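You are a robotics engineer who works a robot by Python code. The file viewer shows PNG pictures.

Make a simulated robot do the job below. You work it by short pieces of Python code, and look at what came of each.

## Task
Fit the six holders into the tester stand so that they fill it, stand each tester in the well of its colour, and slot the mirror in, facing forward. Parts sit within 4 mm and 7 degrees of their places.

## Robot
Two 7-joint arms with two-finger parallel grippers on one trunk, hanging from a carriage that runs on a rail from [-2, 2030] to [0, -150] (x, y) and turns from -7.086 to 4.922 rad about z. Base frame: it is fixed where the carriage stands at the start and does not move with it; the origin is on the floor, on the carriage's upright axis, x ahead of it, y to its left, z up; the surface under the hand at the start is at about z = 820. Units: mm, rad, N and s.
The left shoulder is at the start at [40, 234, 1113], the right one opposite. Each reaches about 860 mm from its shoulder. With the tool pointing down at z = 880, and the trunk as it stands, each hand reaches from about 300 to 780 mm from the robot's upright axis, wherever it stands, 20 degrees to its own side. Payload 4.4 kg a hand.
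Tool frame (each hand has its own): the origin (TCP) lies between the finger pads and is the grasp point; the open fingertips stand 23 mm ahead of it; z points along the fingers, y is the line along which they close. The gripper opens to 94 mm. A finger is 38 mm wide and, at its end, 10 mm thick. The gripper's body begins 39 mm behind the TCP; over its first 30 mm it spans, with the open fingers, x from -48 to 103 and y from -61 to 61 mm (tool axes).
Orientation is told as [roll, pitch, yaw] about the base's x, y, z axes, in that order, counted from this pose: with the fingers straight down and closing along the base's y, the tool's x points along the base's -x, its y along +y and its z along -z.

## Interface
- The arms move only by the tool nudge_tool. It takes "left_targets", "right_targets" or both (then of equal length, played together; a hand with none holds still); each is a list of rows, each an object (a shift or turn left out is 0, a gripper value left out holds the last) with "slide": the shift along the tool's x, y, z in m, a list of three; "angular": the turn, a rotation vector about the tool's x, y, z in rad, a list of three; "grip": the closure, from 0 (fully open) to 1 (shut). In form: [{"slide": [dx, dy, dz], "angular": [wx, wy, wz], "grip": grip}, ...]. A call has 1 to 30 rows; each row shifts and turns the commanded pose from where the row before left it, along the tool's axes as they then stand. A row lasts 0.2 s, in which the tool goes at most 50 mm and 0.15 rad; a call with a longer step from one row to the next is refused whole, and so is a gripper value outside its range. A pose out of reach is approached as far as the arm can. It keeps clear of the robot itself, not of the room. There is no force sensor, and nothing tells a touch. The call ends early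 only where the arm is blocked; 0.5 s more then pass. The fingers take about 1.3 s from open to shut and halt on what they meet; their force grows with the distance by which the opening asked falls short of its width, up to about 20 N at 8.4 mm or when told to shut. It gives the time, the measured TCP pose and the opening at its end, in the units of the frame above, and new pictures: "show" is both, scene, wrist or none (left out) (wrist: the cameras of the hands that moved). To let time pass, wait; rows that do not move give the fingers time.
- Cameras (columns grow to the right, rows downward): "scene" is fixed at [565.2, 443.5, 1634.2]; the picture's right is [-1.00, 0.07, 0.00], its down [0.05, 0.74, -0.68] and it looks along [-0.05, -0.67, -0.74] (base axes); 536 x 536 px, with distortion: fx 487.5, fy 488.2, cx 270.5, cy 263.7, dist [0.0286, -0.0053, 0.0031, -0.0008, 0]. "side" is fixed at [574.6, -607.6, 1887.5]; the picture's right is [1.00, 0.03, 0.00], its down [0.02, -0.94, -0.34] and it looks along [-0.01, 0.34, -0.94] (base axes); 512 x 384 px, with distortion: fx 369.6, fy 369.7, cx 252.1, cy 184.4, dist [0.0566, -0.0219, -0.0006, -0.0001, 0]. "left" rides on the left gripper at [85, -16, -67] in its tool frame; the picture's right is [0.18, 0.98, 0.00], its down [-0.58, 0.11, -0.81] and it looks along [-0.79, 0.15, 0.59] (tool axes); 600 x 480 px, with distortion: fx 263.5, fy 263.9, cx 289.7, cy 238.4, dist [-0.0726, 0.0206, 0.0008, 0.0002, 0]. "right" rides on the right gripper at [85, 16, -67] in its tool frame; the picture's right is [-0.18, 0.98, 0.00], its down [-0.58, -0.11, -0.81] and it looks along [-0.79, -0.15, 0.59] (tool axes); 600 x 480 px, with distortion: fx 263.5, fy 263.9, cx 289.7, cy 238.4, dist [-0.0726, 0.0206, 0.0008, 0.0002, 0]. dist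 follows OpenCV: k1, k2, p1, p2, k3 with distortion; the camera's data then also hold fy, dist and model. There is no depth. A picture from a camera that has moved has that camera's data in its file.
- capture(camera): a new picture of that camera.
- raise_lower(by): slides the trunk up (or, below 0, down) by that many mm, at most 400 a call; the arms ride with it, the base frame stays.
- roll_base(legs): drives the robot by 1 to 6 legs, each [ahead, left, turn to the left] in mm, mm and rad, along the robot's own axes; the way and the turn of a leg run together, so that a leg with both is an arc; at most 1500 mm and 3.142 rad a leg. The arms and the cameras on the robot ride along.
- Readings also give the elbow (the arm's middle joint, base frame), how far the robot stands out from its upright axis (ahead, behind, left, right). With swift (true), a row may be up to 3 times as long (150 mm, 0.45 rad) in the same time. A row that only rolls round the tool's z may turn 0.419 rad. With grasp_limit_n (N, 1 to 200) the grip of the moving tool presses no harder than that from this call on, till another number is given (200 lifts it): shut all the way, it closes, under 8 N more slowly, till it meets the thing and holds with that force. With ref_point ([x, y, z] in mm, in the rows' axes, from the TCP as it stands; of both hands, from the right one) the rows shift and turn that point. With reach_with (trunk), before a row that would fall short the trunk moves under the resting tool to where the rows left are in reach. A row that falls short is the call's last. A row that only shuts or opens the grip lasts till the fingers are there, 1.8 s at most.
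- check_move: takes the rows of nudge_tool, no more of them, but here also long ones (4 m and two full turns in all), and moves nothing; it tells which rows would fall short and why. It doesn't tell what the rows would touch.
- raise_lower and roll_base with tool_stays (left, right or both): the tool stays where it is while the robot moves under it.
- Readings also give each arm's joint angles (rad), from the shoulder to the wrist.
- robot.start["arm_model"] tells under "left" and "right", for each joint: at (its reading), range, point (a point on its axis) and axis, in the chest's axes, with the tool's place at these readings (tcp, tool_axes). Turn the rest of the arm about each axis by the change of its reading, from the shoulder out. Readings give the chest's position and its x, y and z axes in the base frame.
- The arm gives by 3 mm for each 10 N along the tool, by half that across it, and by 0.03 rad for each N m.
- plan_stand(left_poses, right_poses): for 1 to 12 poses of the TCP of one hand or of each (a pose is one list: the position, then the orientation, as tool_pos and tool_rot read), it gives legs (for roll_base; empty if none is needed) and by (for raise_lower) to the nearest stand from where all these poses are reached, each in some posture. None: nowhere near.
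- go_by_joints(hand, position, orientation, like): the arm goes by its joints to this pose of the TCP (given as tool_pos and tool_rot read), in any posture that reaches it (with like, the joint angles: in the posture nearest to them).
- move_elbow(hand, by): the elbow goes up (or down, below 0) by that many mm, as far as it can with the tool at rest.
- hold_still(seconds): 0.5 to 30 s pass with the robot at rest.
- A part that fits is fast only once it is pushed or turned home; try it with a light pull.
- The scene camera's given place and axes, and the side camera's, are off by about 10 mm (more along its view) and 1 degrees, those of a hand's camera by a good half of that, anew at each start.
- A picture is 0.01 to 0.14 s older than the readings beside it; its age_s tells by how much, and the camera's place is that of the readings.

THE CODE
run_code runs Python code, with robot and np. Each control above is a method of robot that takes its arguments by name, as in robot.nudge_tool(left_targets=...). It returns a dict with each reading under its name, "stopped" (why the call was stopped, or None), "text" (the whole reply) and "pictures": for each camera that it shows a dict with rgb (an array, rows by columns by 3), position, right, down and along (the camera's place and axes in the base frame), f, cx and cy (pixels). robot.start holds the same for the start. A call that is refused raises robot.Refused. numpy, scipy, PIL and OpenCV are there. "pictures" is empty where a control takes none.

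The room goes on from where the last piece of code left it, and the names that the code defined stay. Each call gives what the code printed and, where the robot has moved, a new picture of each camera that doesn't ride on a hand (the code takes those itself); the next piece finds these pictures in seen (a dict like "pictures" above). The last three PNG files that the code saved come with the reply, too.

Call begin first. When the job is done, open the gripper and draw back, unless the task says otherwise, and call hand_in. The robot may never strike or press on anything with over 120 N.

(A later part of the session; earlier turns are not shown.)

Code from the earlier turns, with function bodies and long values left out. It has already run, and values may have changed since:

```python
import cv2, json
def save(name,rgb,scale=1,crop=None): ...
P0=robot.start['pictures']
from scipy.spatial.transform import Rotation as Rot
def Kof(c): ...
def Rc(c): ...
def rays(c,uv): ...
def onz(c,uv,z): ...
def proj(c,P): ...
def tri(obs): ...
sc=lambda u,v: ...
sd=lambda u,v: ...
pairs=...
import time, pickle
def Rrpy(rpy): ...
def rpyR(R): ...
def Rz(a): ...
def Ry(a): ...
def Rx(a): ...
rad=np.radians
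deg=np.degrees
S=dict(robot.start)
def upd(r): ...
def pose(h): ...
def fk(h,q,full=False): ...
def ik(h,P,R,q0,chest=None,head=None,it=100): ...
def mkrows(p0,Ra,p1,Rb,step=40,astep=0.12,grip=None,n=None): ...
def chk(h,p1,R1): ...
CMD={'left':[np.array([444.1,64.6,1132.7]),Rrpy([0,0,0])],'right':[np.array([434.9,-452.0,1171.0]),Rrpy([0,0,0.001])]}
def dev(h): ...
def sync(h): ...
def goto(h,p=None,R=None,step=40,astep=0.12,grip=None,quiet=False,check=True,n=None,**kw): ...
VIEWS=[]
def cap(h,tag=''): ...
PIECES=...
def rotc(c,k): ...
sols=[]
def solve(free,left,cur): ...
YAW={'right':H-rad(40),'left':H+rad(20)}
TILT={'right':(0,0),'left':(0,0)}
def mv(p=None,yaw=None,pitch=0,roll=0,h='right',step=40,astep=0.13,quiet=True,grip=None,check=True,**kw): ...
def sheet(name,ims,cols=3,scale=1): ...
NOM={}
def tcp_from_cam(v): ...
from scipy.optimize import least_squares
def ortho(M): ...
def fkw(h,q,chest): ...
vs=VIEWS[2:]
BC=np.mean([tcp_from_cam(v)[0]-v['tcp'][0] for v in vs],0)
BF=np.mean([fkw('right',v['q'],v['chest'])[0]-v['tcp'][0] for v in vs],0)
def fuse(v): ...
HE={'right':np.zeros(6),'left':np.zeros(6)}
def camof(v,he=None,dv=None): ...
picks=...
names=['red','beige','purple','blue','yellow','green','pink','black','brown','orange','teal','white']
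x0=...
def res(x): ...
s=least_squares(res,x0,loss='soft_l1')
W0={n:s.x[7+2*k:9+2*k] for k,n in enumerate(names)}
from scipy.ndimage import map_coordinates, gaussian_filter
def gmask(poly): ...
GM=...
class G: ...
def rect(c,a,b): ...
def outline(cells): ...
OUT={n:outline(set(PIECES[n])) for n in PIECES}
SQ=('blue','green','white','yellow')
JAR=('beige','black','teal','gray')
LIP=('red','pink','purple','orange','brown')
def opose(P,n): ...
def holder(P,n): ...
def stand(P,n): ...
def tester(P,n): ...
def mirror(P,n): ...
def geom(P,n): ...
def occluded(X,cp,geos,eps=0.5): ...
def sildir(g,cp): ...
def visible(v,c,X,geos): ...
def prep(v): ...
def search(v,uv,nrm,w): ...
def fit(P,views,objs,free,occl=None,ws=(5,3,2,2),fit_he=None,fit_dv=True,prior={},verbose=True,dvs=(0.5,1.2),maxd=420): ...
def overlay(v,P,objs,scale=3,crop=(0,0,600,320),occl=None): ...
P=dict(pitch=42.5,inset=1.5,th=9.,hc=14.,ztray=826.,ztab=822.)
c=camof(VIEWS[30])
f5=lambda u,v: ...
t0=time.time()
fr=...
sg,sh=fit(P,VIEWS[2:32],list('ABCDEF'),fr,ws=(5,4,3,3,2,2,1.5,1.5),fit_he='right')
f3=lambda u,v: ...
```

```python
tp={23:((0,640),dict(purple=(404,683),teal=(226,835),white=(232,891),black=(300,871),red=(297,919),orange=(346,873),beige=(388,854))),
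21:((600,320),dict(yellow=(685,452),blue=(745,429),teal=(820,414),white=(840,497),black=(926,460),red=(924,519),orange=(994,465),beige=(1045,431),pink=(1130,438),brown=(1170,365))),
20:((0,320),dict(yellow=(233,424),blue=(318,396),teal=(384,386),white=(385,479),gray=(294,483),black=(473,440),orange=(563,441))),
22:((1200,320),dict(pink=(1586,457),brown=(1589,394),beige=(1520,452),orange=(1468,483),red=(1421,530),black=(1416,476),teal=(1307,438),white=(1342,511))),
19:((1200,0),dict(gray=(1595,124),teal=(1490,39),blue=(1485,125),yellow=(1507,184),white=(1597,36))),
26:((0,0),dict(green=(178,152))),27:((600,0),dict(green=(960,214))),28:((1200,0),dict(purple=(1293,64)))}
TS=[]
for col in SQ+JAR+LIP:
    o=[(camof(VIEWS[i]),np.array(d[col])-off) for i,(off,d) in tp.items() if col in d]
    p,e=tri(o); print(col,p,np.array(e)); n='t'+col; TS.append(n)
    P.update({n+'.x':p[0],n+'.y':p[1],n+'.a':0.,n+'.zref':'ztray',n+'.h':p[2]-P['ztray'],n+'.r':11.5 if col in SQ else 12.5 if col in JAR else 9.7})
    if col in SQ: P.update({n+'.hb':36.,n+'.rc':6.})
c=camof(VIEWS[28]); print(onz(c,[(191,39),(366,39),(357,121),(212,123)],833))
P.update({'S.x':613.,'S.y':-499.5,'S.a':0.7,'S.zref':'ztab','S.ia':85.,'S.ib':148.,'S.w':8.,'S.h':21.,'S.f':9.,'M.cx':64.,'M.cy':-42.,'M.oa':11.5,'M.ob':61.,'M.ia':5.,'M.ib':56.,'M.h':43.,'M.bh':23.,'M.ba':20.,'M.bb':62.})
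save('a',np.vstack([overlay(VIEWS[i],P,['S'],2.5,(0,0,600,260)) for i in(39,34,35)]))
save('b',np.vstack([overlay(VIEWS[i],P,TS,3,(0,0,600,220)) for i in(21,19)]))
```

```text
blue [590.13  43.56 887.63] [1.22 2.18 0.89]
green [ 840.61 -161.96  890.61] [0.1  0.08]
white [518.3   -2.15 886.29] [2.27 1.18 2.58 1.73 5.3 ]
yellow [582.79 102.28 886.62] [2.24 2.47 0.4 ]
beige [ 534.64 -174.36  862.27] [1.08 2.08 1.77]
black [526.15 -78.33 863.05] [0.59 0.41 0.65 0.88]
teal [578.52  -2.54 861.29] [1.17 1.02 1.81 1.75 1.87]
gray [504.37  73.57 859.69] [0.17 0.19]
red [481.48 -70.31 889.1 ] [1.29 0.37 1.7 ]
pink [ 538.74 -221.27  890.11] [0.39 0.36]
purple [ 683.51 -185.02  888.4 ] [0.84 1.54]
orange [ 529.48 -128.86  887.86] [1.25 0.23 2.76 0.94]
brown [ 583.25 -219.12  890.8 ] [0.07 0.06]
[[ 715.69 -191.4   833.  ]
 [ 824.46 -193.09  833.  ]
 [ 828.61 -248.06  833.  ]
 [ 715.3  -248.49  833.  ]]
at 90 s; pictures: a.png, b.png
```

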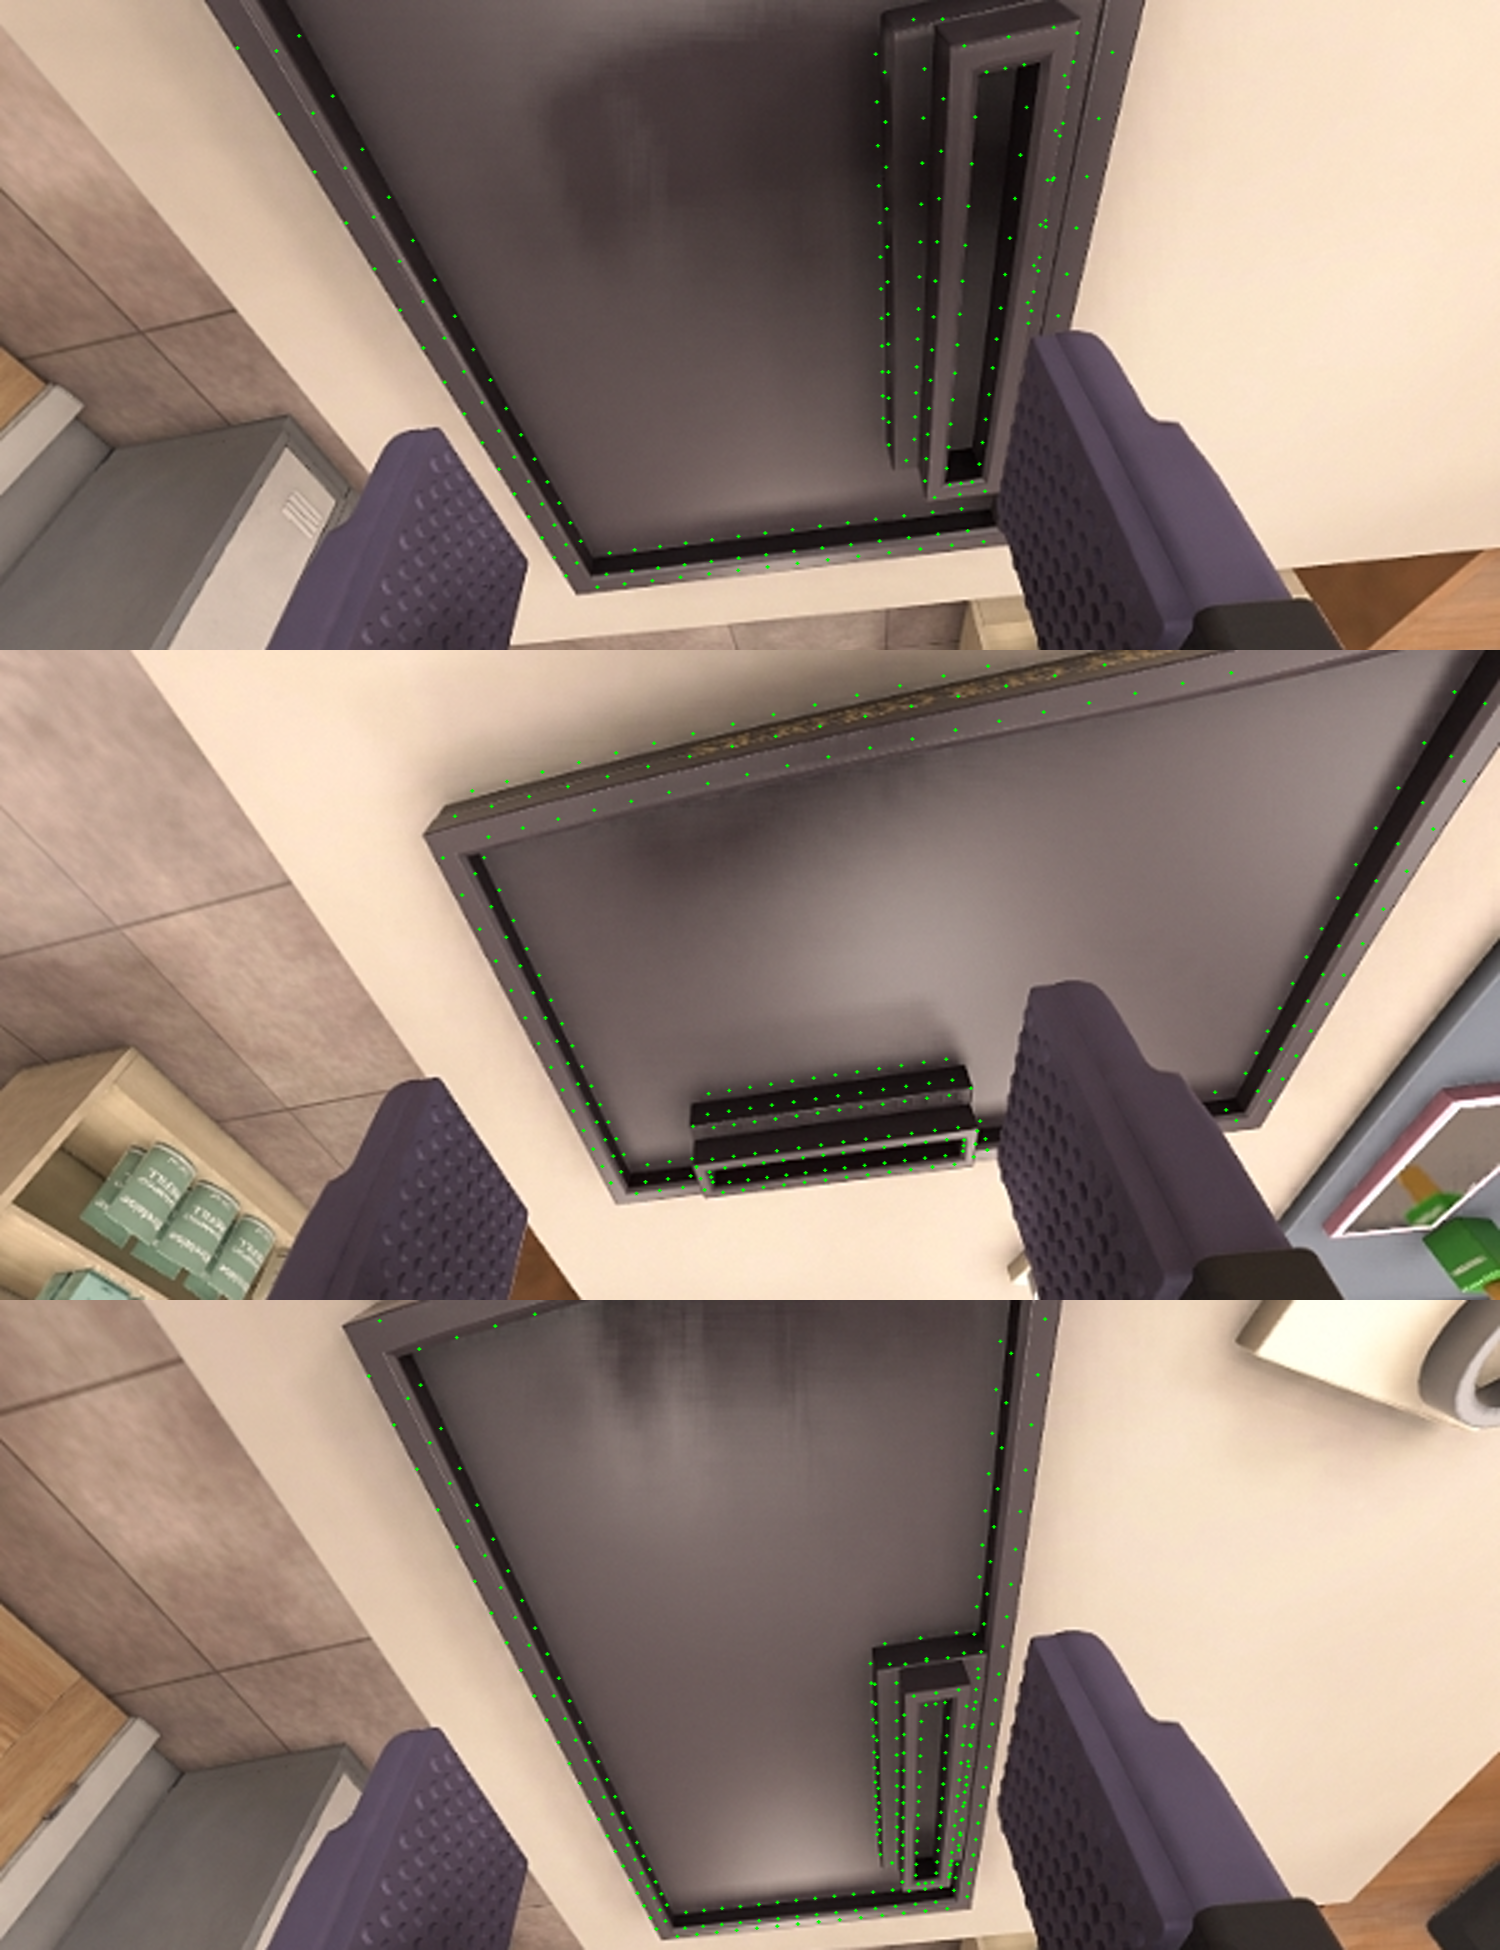

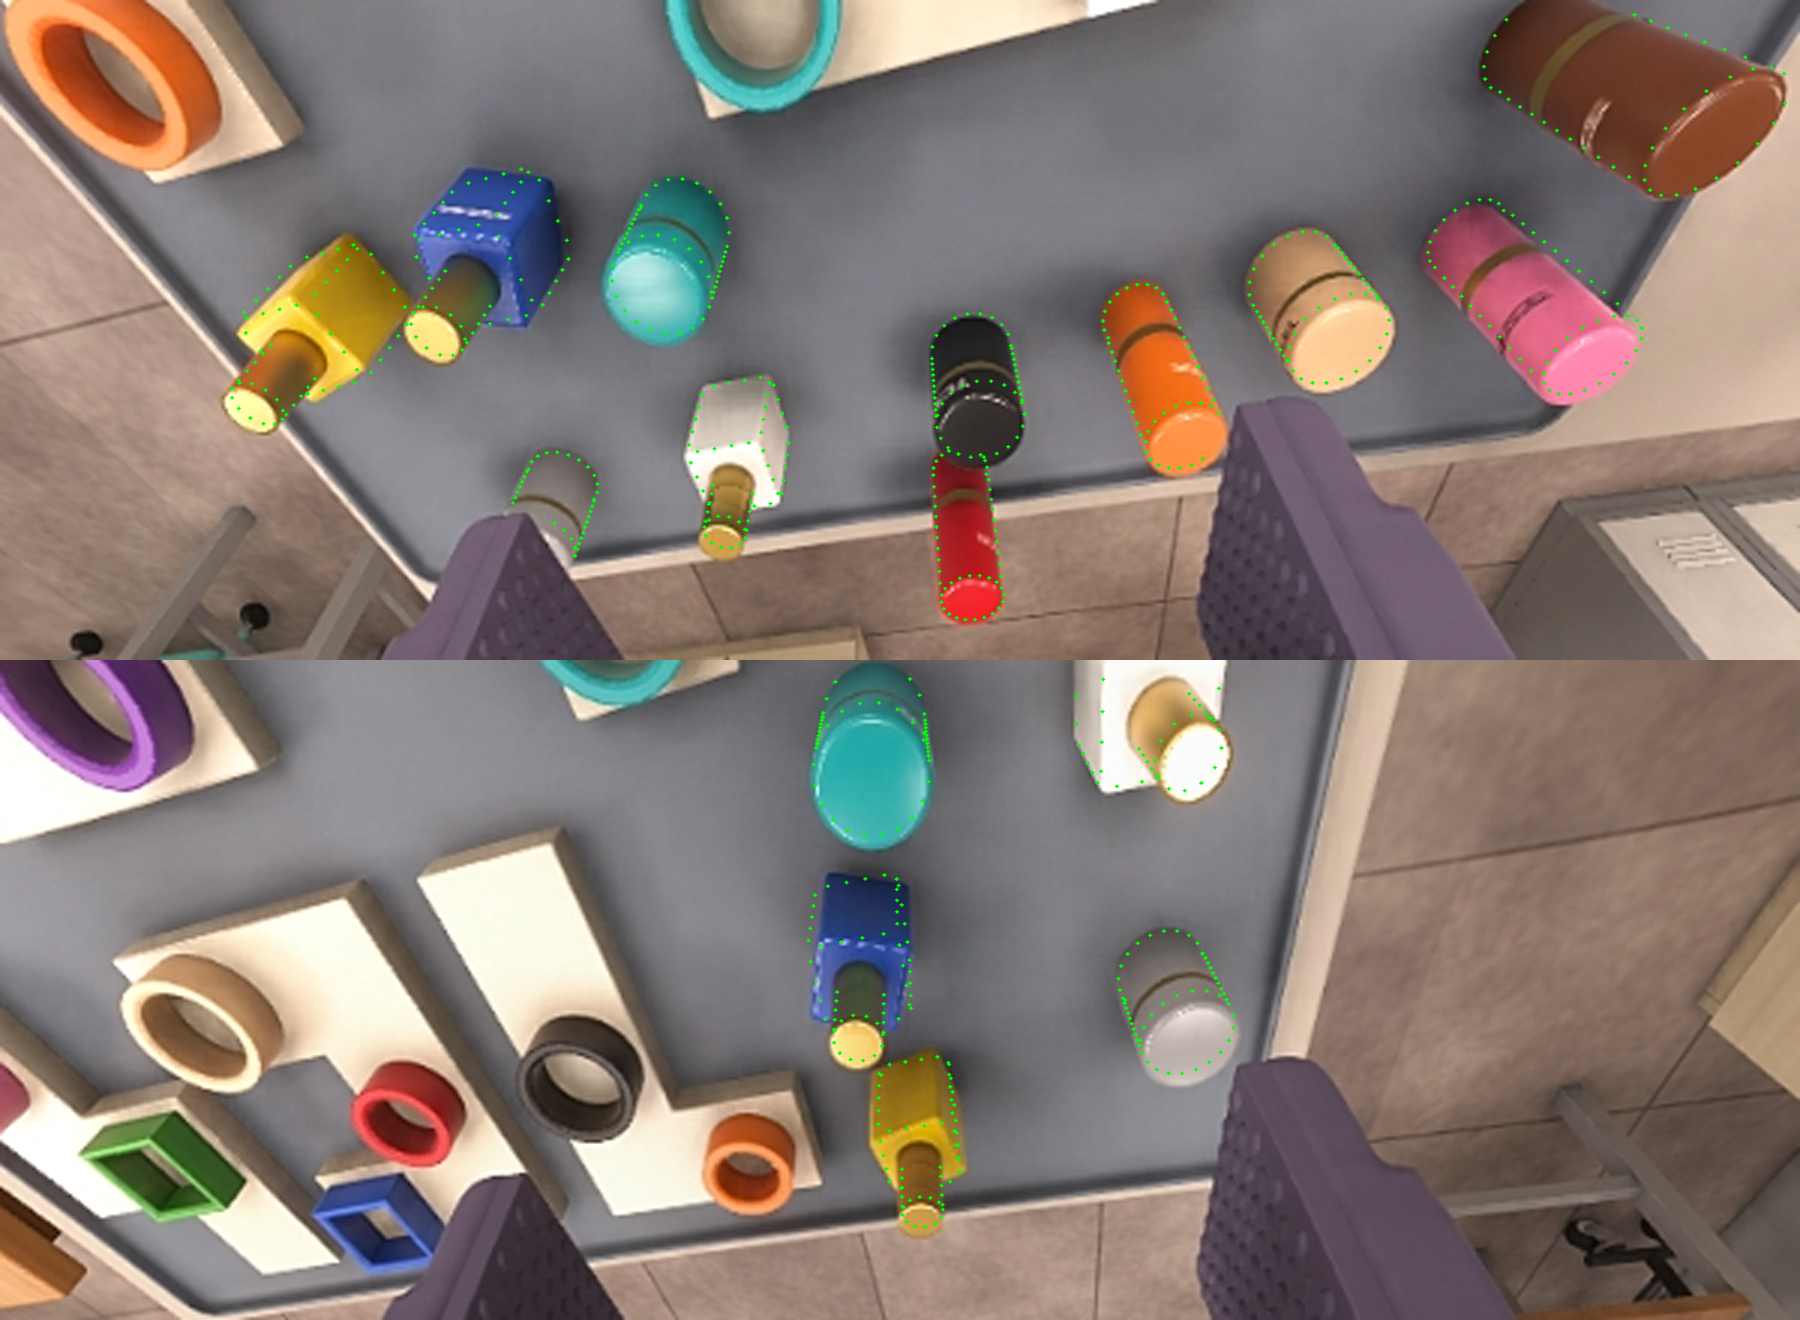

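```python
def stand(P,n):
    g=G(); a,b,w,h,f=P['S.ia'],P['S.ib'],P['S.w'],P['S.h'],P['S.f']
    ns=[14,24,14,24]; ch=P['S.ch']
    g.poly(rect((0,0),a+w,b+w),h,ns); g.poly(rect((0,0),a+w,b+w),0,ns,.3); g.poly(rect((0,0),a,b),h-ch,ns); g.poly(rect((0,0),a,b),f,ns,.7)
    g.sol.append(('b',np.zeros(2),(a+w,b+w),0,h-ch,(a,b))); g.sol.append(('b',np.zeros(2),(a+w,b+w),h-ch,h,(a+2,b+2)))
    c=np.array([P['M.cx'],P['M.cy']]); ns=[3,12,3,12]; ch=P['M.ch']
    g.poly(rect(c,P['M.oa'],P['M.ob']),P['M.h'],ns); g.poly(rect(c,P['M.ia'],P['M.ib']),P['M.h']-ch,ns);  g.poly(rect(c,P['M.oa'],P['M.ob']),P['M.bh'],ns,.5)
    g.poly(rect(c,P['M.ia'],P['M.ib']),P['M.fl'],ns,.5)
    g.poly(rect(c,P['M.ba'],P['M.bb']),P['M.bh'],ns,.7); g.poly(rect(c,P['M.ba'],P['M.bb']),f,ns,.5)
    g.sol.append(('b',c,(P['M.oa'],P['M.ob']),P['M.bh'],P['M.h']-ch,(P['M.ia'],P['M.ib']))); g.sol.append(('b',c,(P['M.oa'],P['M.ob']),P['M.h']-ch,P['M.h'],(P['M.ia']+2,P['M.ib']+2)));  g.sol.append(('b',c,(P['M.ba'],P['M.bb']),f,min(P['M.bh'],P['M.fl']),None))
    return g.done(*opose(P,n))
P.update({'S.ch':2.5,'M.ch':2.5,'M.fl':24.,'S.h':23.,'S.f':10.,'S.x':614.,'S.w':9.,'M.cx':63.5,'M.h':44.,'M.bh':24.,
 'm.x':771.,'m.y':-220.,'m.a':0.,'m.zref':'ztray','m.L':112.,'m.W':57.,'m.T':8.,'tblue.a':-17.,'tyellow.a':12.,'tgreen.a':-20.,'twhite.a':3.})
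for c_ in JAR: P['t'+c_+'.h']=40.
for c_ in SQ+LIP: P['t'+c_+'.h']=66.
ALL=list('ABCDEF')+TS+['m','S']
frS=[k for k in P if k[:2] in('S.','M.') and k!='S.zref']
fit(P,VIEWS[28:42],['S'],frS,ws=(6,5,4,3,2,2),occl=['S','F'])
print({k:round(float(P[k]),2) for k in frS})
frT=[k for k in P if k.split('.')[0] in TS+['m'] and not k.endswith('zref') and not(k.endswith('.a') and k[1:-2] in JAR+LIP)]
fit(P,VIEWS[2:32],TS+['m'],frT,ws=(5,4,3,3,2,2),occl=ALL,fit_dv=False,maxd=330)
for n in TS+['m']: print(n,{k.split('.')[1]:round(float(P[k]),1) for k in frT if k.startswith(n+'.')})
save('a',np.vstack([overlay(VIEWS[i],P,['S'],2.5,(0,0,600,260)) for i in(39,34,33)]))
save('b',np.vstack([overlay(VIEWS[i],P,TS+['m'],2.5,(0,0,600,220)) for i in(21,26,27)]))
```

```text
n 2200 median |r| 0.184 last step 0.11
{'S.x': 614.89, 'S.y': -499.7, 'S.a': 0.67, 'S.ia': 84.9, 'S.ib': 147.8, 'S.w': 9.29, 'S.h': 23.31, 'S.f': 10.36, 'M.cx': 62.98, 'M.cy': -41.91, 'M.oa': 11.69, 'M.ob': 61.5, 'M.ia': 6.06, 'M.ib': 55.85, 'M.h': 43.42, 'M.bh': 27.19, 'M.ba': 20.22, 'M.bb': 62.03, 'S.ch': 2.67, 'M.ch': 1.6, 'M.fl': 26.88}
n 5880 median |r| 0.283 last step 0.09
tblue {'x': 590.4, 'y': 43.1, 'a': -18.9, 'h': 66.4, 'r': 11.5, 'hb': 38.1, 'rc': 6.3}
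tgreen {'x': 840.5, 'y': -162.5, 'a': -16.5, 'h': 66.8, 'r': 11.5, 'hb': 38.0, 'rc': 6.5}
twhite {'x': 518.6, 'y': -1.8, 'a': 0.2, 'h': 66.3, 'r': 11.7, 'hb': 37.3, 'rc': 6.4}
tyellow {'x': 583.5, 'y': 101.2, 'a': 15.1, 'h': 66.5, 'r': 11.6, 'hb': 37.9, 'rc': 6.3}
tbeige {'x': 535.0, 'y': -173.7, 'h': 42.1, 'r': 12.9}
tblack {'x': 524.7, 'y': -77.8, 'h': 41.9, 'r': 12.7}
tteal {'x': 578.7, 'y': -1.9, 'h': 42.2, 'r': 12.6}
tgray {'x': 505.6, 'y': 73.1, 'h': 42.4, 'r': 12.7}
tred {'x': 482.2, 'y': -70.0, 'h': 66.7, 'r': 9.7}
tpink {'x': 537.1, 'y': -220.7, 'h': 66.9, 'r': 10.0}
tpurple {'x': 683.7, 'y': -184.8, 'h': 67.2, 'r': 9.8}
torange {'x': 529.7, 'y': -128.9, 'h': 66.8, 'r': 9.9}
tbrown {'x': 582.9, 'y': -218.8, 'h': 67.0, 'r': 9.7}
m {'x': 768.8, 'y': -218.7, 'a': 0.0, 'L': 109.5, 'W': 57.6, 'T': 8.7}
at 90 s; pictures: a.png, b.png
```

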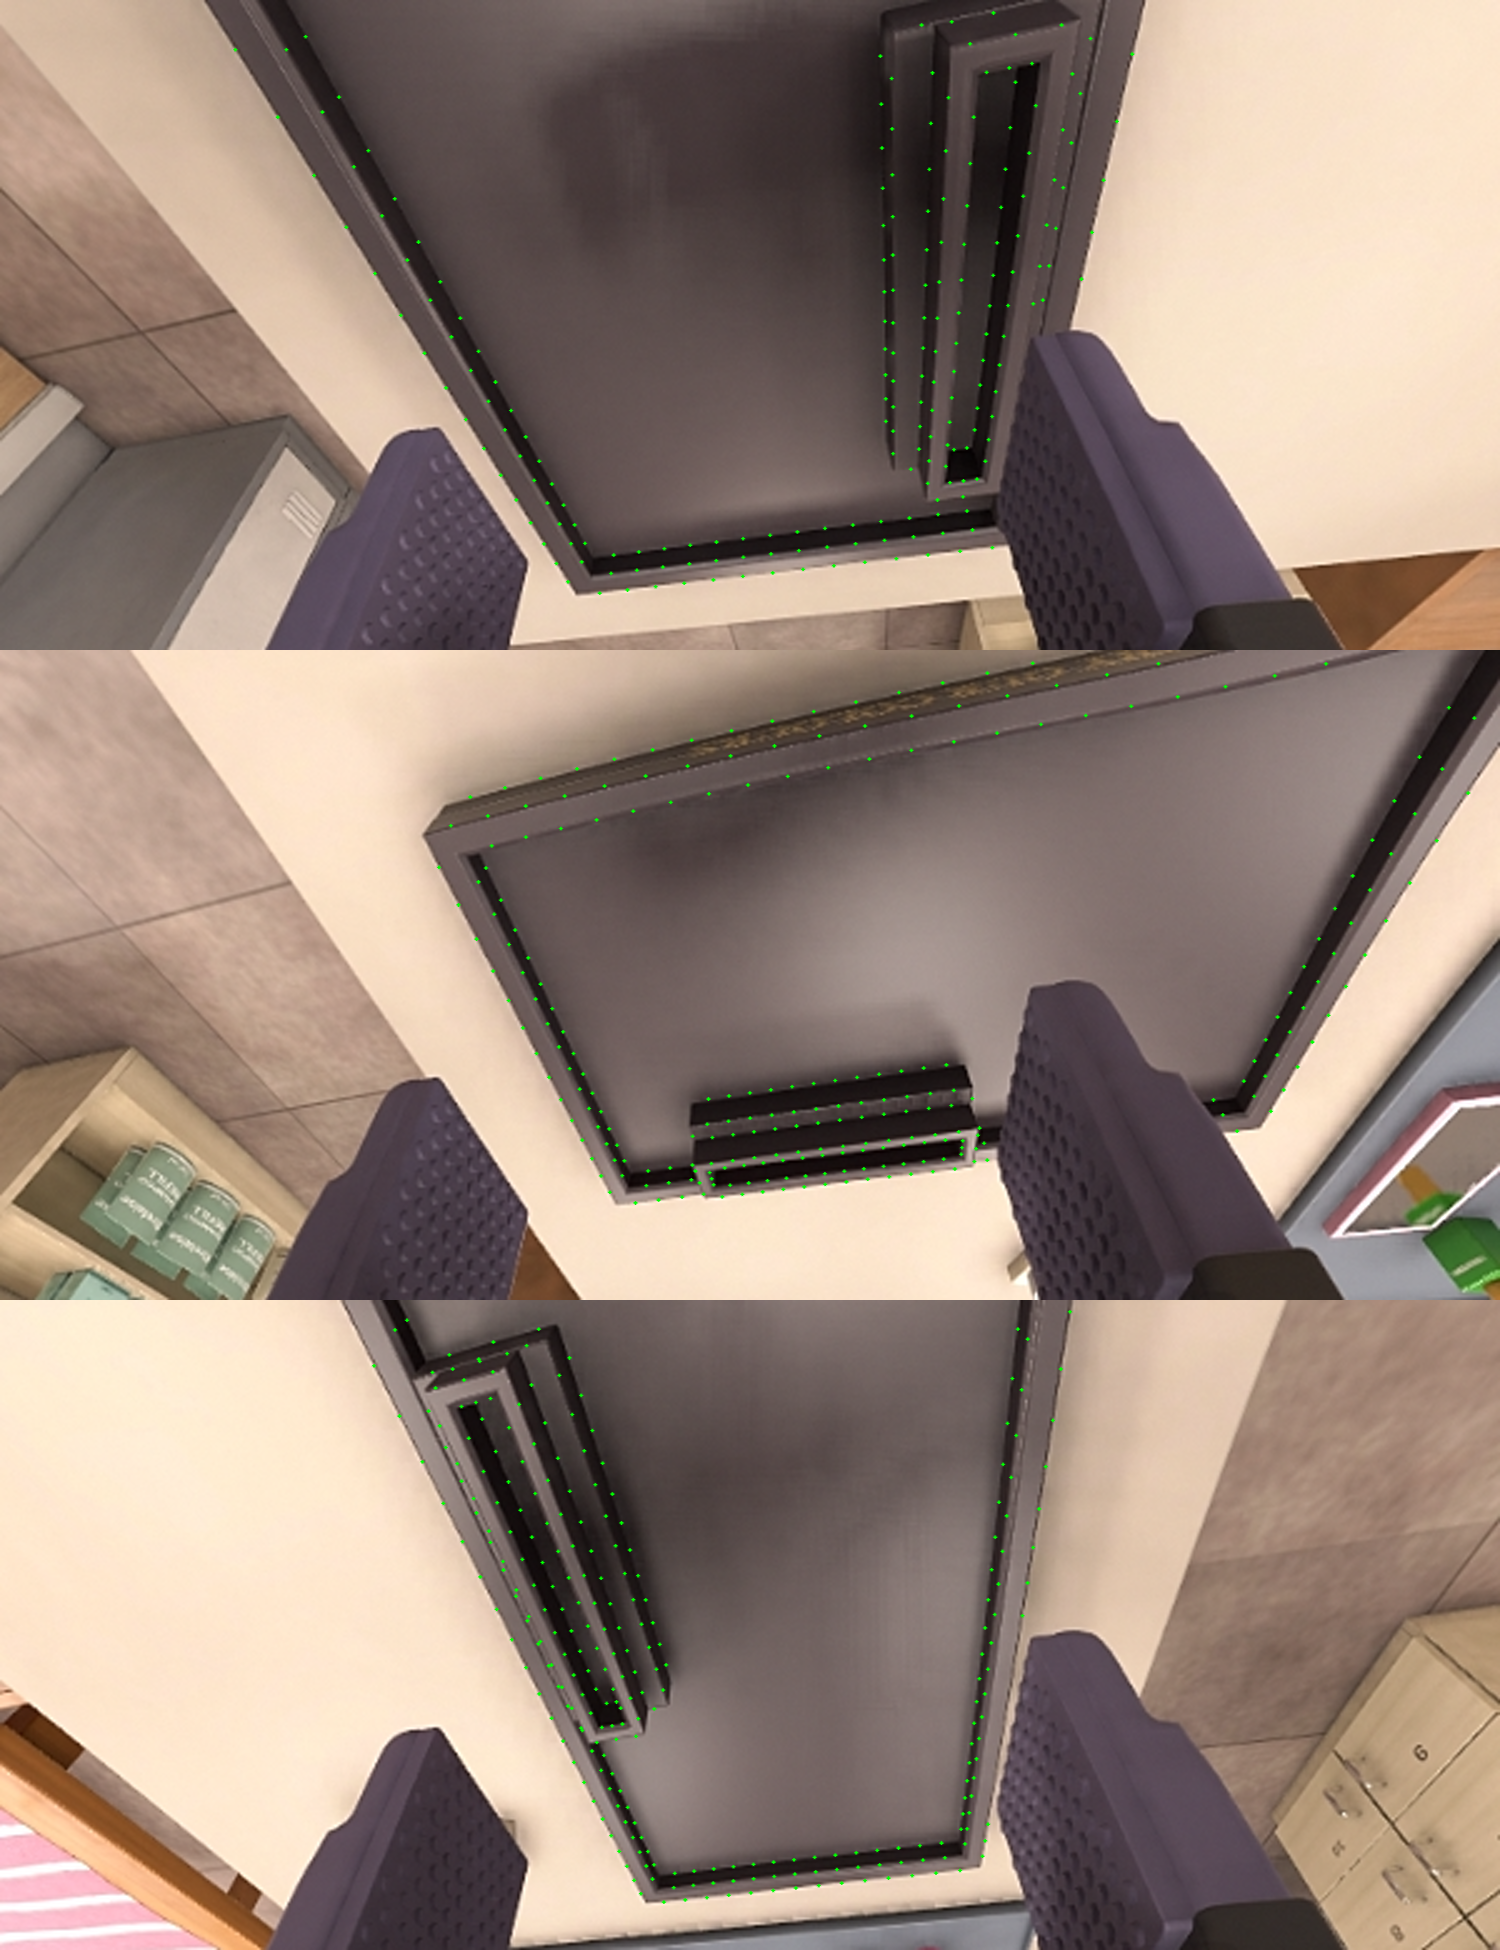

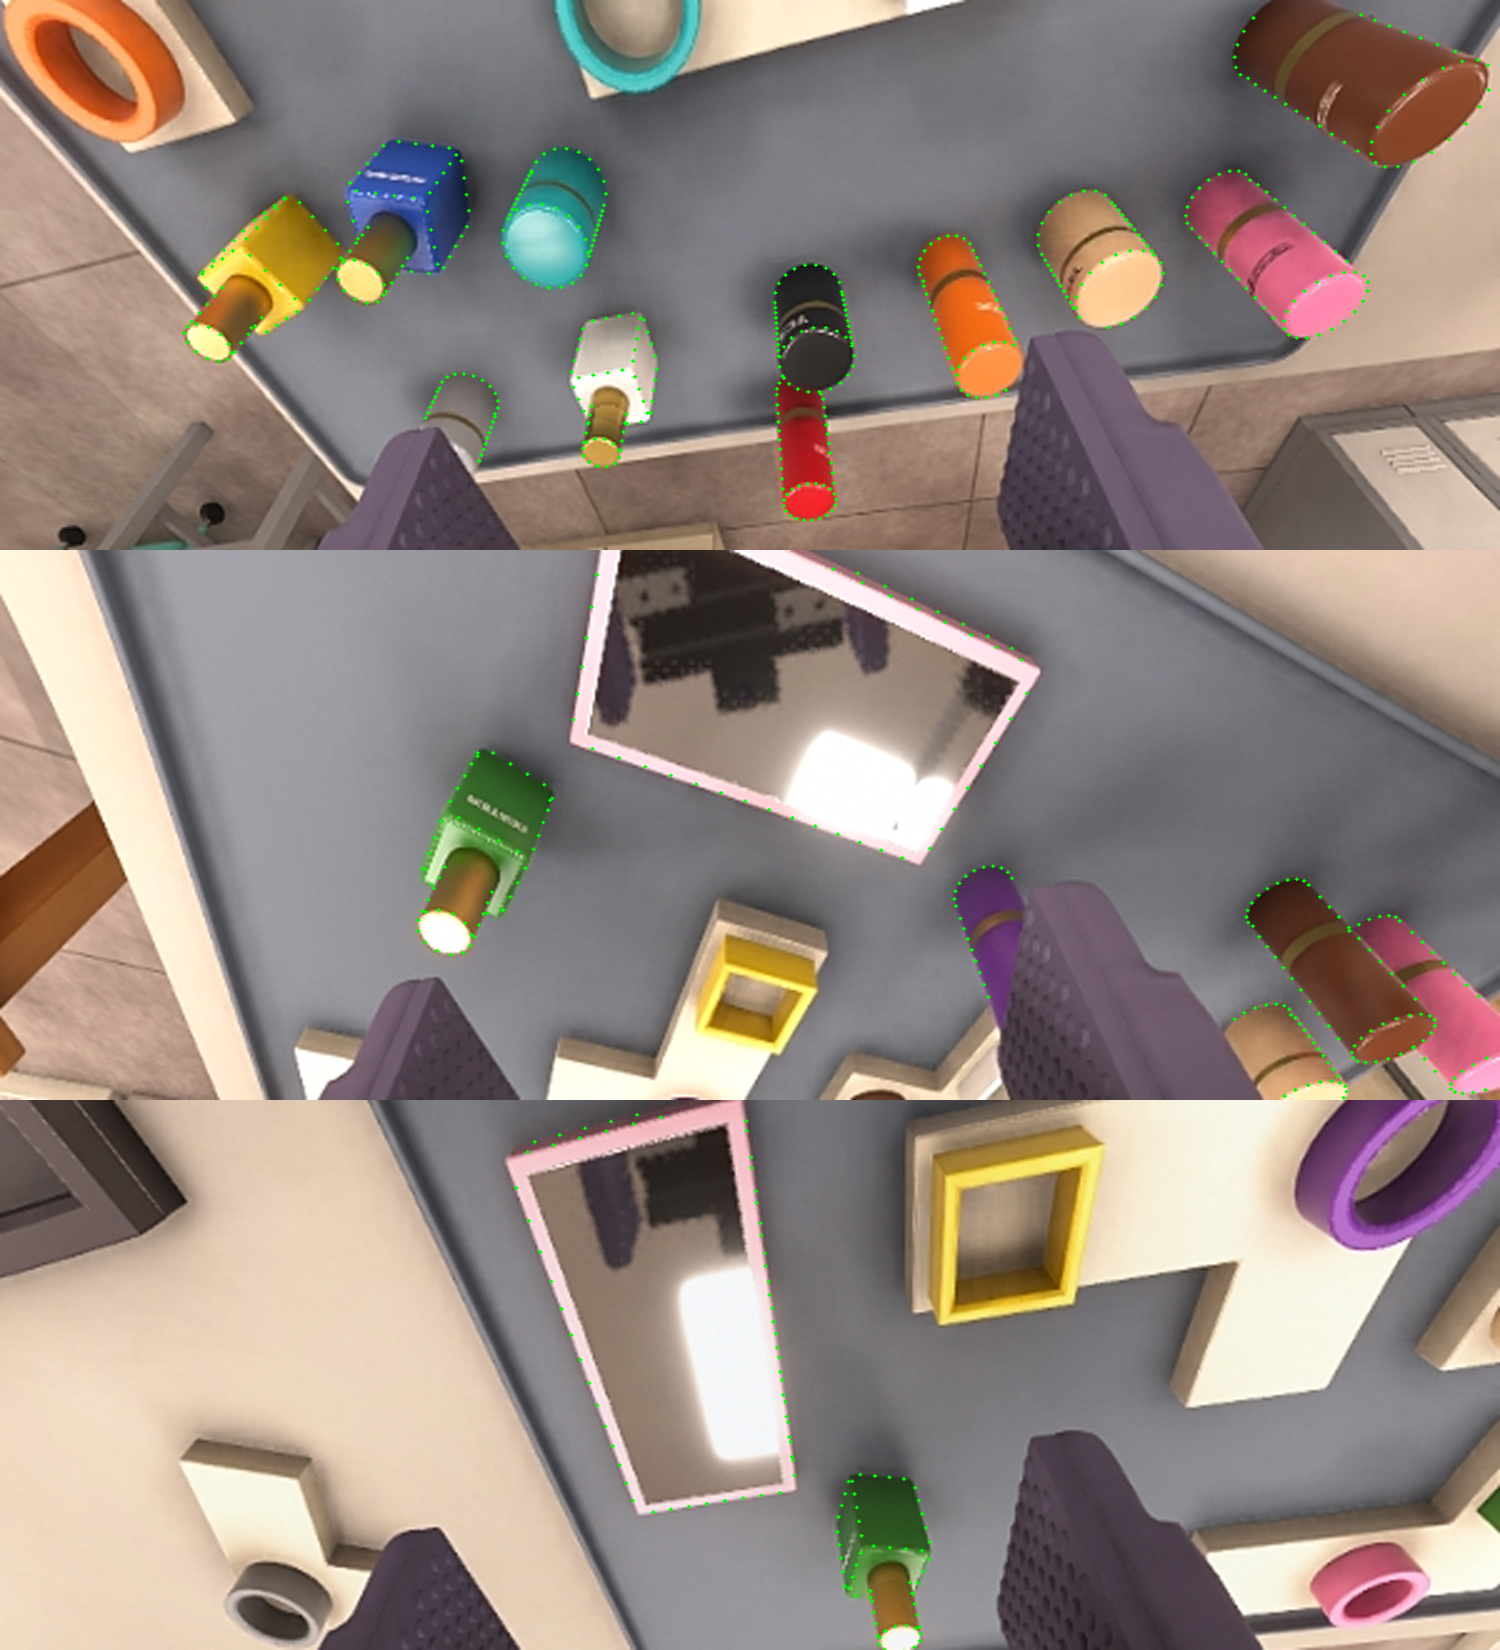

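```python
sg,sh=fit(P,VIEWS[2:42],ALL,fr+frS+frT,ws=(2,1.5,1.5),fit_he='right',maxd=380)
print('HE',HE['right'],sh); print({k:round(float(P[k]),2) for k in fr[:24]+frS})
def camtool(h):
    v=dict(VIEWS[2] if h=='right' else VIEWS[0]); v['T']=(np.zeros(3),np.eye(3)); v['dv']=np.zeros(6); return camof(v)
ct=camtool('right')
def onplane(c,uv,ax,val):
    d=rays(c,uv); p=c['position']; return p+d*((val-p[ax])/d[:,ax])[:,None]
im=cv2.resize(VIEWS[39]['rgb'][110:330,60:570],None,fx=3.5,fy=3.5,interpolation=cv2.INTER_CUBIC)
for sgn in(1,-1):
    for y in(47,57,62,67):
        for z in(23,13,3,-7,-17,-27):
            u=proj(ct,[19,sgn*y,z])[0]; cv2.circle(im,tuple(np.round((u-[60,110]+.5)*3.5-.5).astype(int)),3,(0,255,0),-1)
    for z in(23,13,3,-7,-17,-27):
        u=proj(ct,[-19,sgn*47,z])[0]; cv2.circle(im,tuple(np.round((u-[60,110]+.5)*3.5-.5).astype(int)),3,(255,255,0),-1)
save('a',im)
pickle.dump((P,HE),open('state.pkl','wb'))
```

```text
n 26543 median |r| 0.21 last step 0.12
HE [-4.76 -1.41  1.77 12.32 -3.   -0.24] [0.12 0.12 0.67 0.32 0.41 0.47]
{'pitch': 42.0, 'inset': 0.73, 'th': 12.86, 'hc': 16.11, 'ztray': 824.93, 'ztab': 820.9, 'A.x': 642.47, 'A.y': 23.21, 'A.a': 0.13, 'B.x': 747.45, 'B.y': 23.32, 'B.a': 0.08, 'C.x': 852.41, 'C.y': -17.5, 'C.a': 0.06, 'D.x': 629.31, 'D.y': -124.66, 'D.a': 2.22, 'E.x': 747.74, 'E.y': -131.73, 'E.a': 0.13, 'F.x': 833.17, 'F.y': -405.9, 'F.a': 65.92, 'S.x': 614.76, 'S.y': -499.66, 'S.a': 0.7, 'S.ia': 84.67, 'S.ib': 147.64, 'S.w': 9.7, 'S.h': 23.28, 'S.f': 10.89, 'M.cx': 63.01, 'M.cy': -41.93, 'M.oa': 11.65, 'M.ob': 61.48, 'M.ia': 6.02, 'M.ib': 55.83, 'M.h': 43.68, 'M.bh': 27.5, 'M.ba': 20.24, 'M.bb': 62.05, 'S.ch': 2.1, 'M.ch': 1.56, 'M.fl': 27.25}
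at 90 s; pictures: a.png
```

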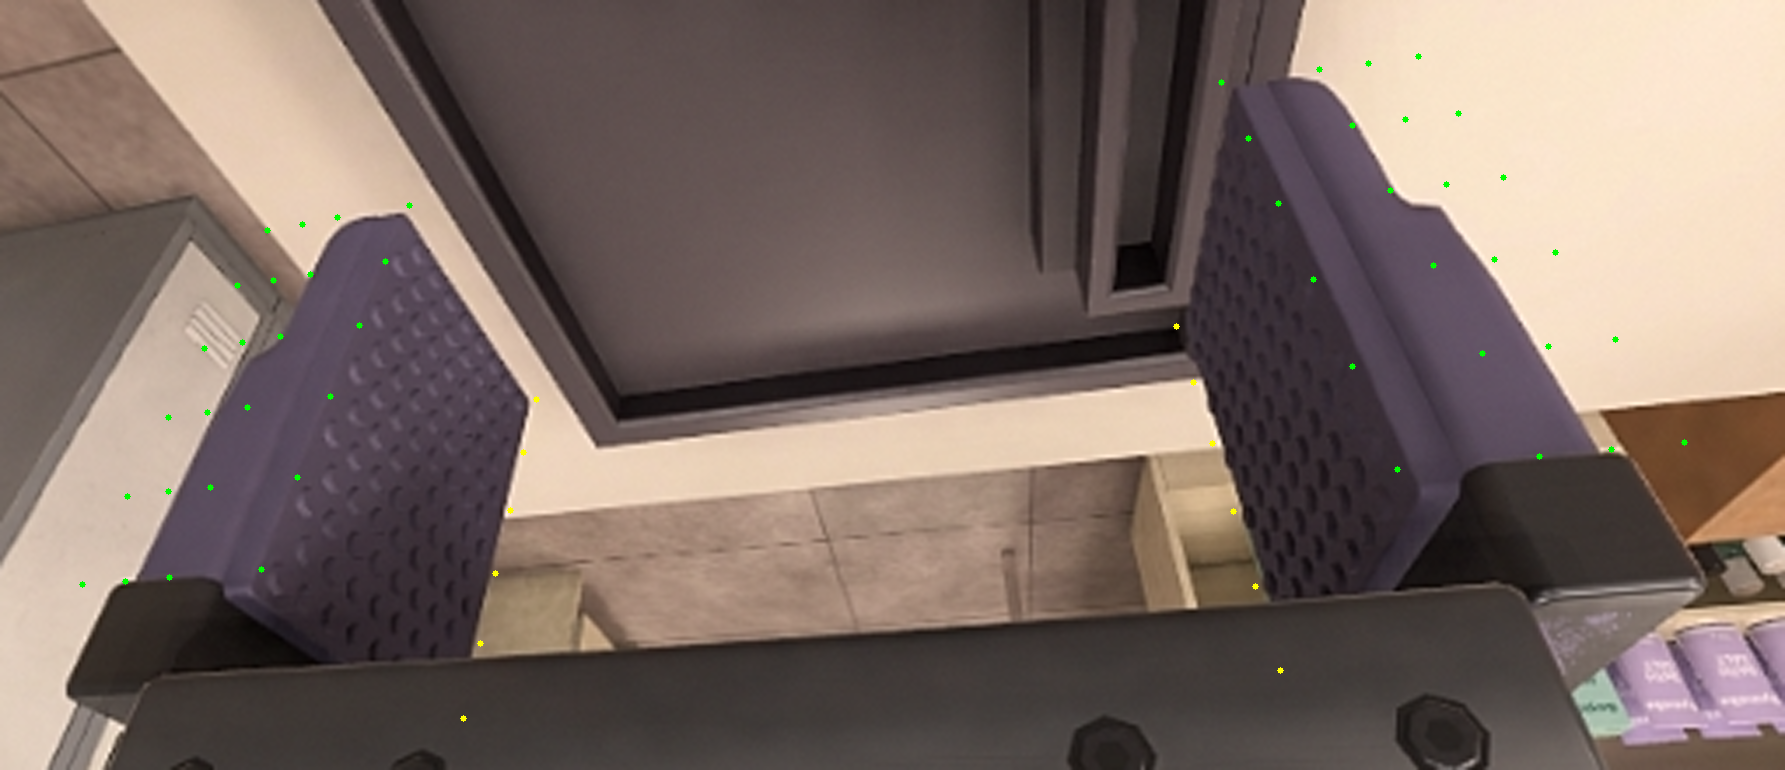

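```python
# re-anchor the commanded frame on the measured poses
def truepose(v):
    dv=v.get('dv',np.zeros(6)); return v['T'][0]+dv[:3],Rot.from_rotvec(dv[3:]/1000).as_matrix()@v['T'][1]
vs=VIEWS[2:42]
def rr(x):
    R=Rot.from_rotvec(x[3:]/1000).as_matrix(); r=[]
    for v in vs:
        p,Rv=truepose(v); r+=list(R@v['cmd'][0]+x[:3]-p)+list(Rot.from_matrix(R@v['cmd'][1]@Rv.T).as_rotvec()*1000/3)
    return r
s=least_squares(rr,np.zeros(6)); print(s.x,np.std(np.reshape(s.fun,(-1,6)),0))
Rfix=Rot.from_rotvec(s.x[3:]/1000).as_matrix()
def setcmd(h,p,R):
    CMD[h]=[np.array(p,float),R]; e=rpyR(R); YAW[h]=e[2]+2*np.pi*round((YAW[h]-e[2])/2/np.pi); TILT[h]=(e[0],e[1])
setcmd('right',Rfix@CMD['right'][0]+s.x[:3],Rfix@CMD['right'][1])
BODY={'right':[(0,479),(60,380),(100,302),(495,275),(545,380),(599,479)],'left':[(0,479),(60,350),(110,255),(470,285),(540,400),(599,479)]}
def gripmask(h,gap):
    ct=camtool(h); m=np.zeros((480,600),np.uint8); cv2.fillPoly(m,[np.array(BODY[h],np.int32)],1)
    for sg in(1,-1):
        for (y0,y1,z0,z1,hw) in((0,10.5,0,23,19.5),(0,15.5,-30,0,19.5),(0,17,-42,-26,21)):
            c=[(x,sg*(gap/2+y),z) for x in(-hw,hw) for y in(y0,y1) for z in(z0,z1)]
            cv2.fillConvexPoly(m,cv2.convexHull(proj(ct,c).round().astype(np.int32)),1)
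    return cv2.dilate(m,np.ones((5,5),np.uint8))>0
def snap(h='right',tag=''):
    v=cap(h,tag); v['T']=fuse(v); v['mask']=gripmask(h,v['gap']); return v
def setgap(gap,h='right',**kw):
    g=float(np.clip(1-gap/94,0,1)); r=upd(robot.nudge_tool(**{h+'_targets':[{'grip':g}]},**kw)); r=upd(robot.nudge_tool(**{h+'_targets':[{'grip':g}]*2})); return S[h+'_finger_gap']
HELD={}   # hand -> (name, p_in_tool, R_in_tool)
def setobj(P,n,p,R):
    e=Rot.from_matrix(R).as_euler('xyz',degrees=True); P.pop(n+'.zref',None); P.pop(n+'.dz',None)
    P.update({n+'.x':p[0],n+'.y':p[1],n+'.z':p[2],n+'.rx':e[0],n+'.ry':e[1],n+'.a':e[2]})
def locate(v,ws=(3,2,1.5),skip=()):
    h=v['h']; hn=[HELD[k][0] for k in HELD]
    if h in HELD:
        n,pi,Ri=HELD[h]; p,R=truepose(v); setobj(P,n,p+R@pi,R@Ri)
    objs=[o for o in ALL if o not in hn and o not in skip]
    fit(P,[v],objs,[],occl=ALL,ws=ws,verbose=False,maxd=330)
    if h in HELD:
        p,R=truepose(v); setobj(P,n,p+R@pi,R@Ri)
    return truepose(v)
def fitheld(v,ws=(4,3,2,1.5),sig=(2,2,.7,1.,1.,2.),verbose=True):
    h=v['h']; n,pi,Ri=HELD[h]; Q=dict(P); u=dict(v); u['T']=(np.zeros(3),Ri.T); u['dv']=np.zeros(6)
    setobj(Q,n,Ri.T@pi,np.eye(3)); ks=[n+k for k in('.x','.y','.z','.rx','.ry','.a')]
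    sg,_=fit(Q,[u],[n],ks,ws=ws,fit_dv=False,prior={k:(Q[k],s) for k,s in zip(ks,sig)},verbose=False)
    p,R=opose(Q,n); HELD[h]=(n,Ri@p,Ri@R)
    if verbose: print(' held',n,'shift',p-Ri.T@pi,'rot',Rot.from_matrix(R).as_euler('xyz',degrees=True),'sig',np.array(list(sg.values())),'n',u['n'])
def wellpos(col):
    for n in PIECES:
        for c,cc in PIECES[n].items():
            if cc==col:
                p,R=opose(P,n); return p+R@np.array([c[0]*P['pitch'],c[1]*P['pitch'],P['th']]),R
def mvR(p,R,h='right',**kw):
    e=deg(rpyR(R)); y=e[2]+360*round((deg(YAW[h])-e[2])/360); return mv(p,y,e[1],e[0],h=h,**kw)
def servo(pt,Rt,h='right',tol=.4,atol=4,it=4,held=False,zfree=False):
    """drive the true tool pose (or the held object's pose) to pt,Rt"""
    for k in range(it+1):
        v=snap(h,'servo')
        if held: fitheld(v,ws=(2,1.5),sig=(.5,.5,.3,.3,.3,.4),verbose=False)
        p,R=locate(v)
        if held: n,pi,Ri=HELD[h]; po,Ro=p+R@pi,R@Ri
        else: po,Ro=p,R
        ref=np.zeros(3) if not held else CEN.get(n,np.zeros(3))
        e=(pt+Rt@ref)-(po+Ro@ref); w=Rot.from_matrix(Rt@Ro.T).as_rotvec()
        print('  err',e,'mrad',np.round(w*1000),'dv',v['dv'],'n',v['n'])
        if k==it or(np.linalg.norm(e[:2])<tol and abs(e[2])<1.2 and abs(w[2])*1000<atol and np.linalg.norm(w[:2])<.012): break
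        dR=Rot.from_rotvec(w).as_matrix(); pn=pt+dR@(p-po)
        mvR(CMD[h][0]+(pn-p),dR@CMD[h][1],h=h,check=False)
    return v
CEN={n:np.r_[np.mean(list(PIECES[n]),0)*42,0] for n in PIECES}
SOL=sols[0]
def target(n,bias=(0,0)):
    k,cs=SOL[n]; rc={rotc(c,k) for c in PIECES[n]}; t=np.array(min(cs))-np.array(min(rc))
    p,R=opose(P,'S'); return p+R@np.array([(t[0]-1.5)*42+bias[0],(t[1]-3)*42+bias[1],P['S.f']]),R@Rz(k*np.pi/2)
mv((700,-250,1020),60); mv((830,40,980),180)
w,Rw=wellpos('green'); print(w)
print(setgap(50))
mv(w+[0,0,55],180+P['C.a'],quiet=False)
v=servo(w+[0,0,55],Rrpy([0,0,rad(180+P['C.a'])]))
save('a',overlay(v,P,ALL))
```

```text
[ 1.4   1.45 -1.73 -1.7  -2.04 -3.47] [0.79 0.79 0.96 0.86 0.83 0.96]
[852.33  66.5  837.8 ]
49.9
right at [850.4  65.  894.9] yaw 180.1 dev [-1.93 -1.5   2.1 ] rot dev [-3. -2.  2.] gap 49.9 q [ 1.11  0.99 -0.8   0.84  1.13 -1.68 -2.45] chest z 1113.4
  err [ 1.79  1.74 -0.77] mrad [ 3.  3. -2.] dv [ 0.04  0.44 -0.47  0.44 -0.64 -0.15] n 510
  err [-0.63 -1.49 -0.21] mrad [ 1.  3. -2.] dv [ 0.46  0.01 -0.55 -0.12 -0.77  0.21] n 502
  err [ 0.3  -0.65  1.03] mrad [ 2. -5.  6.] dv [-0.18 -0.09  0.08  0.34 -0.27  0.1 ] n 505
  err [-0.11  0.19  0.1 ] mrad [-7.  3. -2.] dv [ 0.66  0.5  -0.38 -0.05 -0.31  0.15] n 497
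at 101 s; pictures: scene, side, a.png
```

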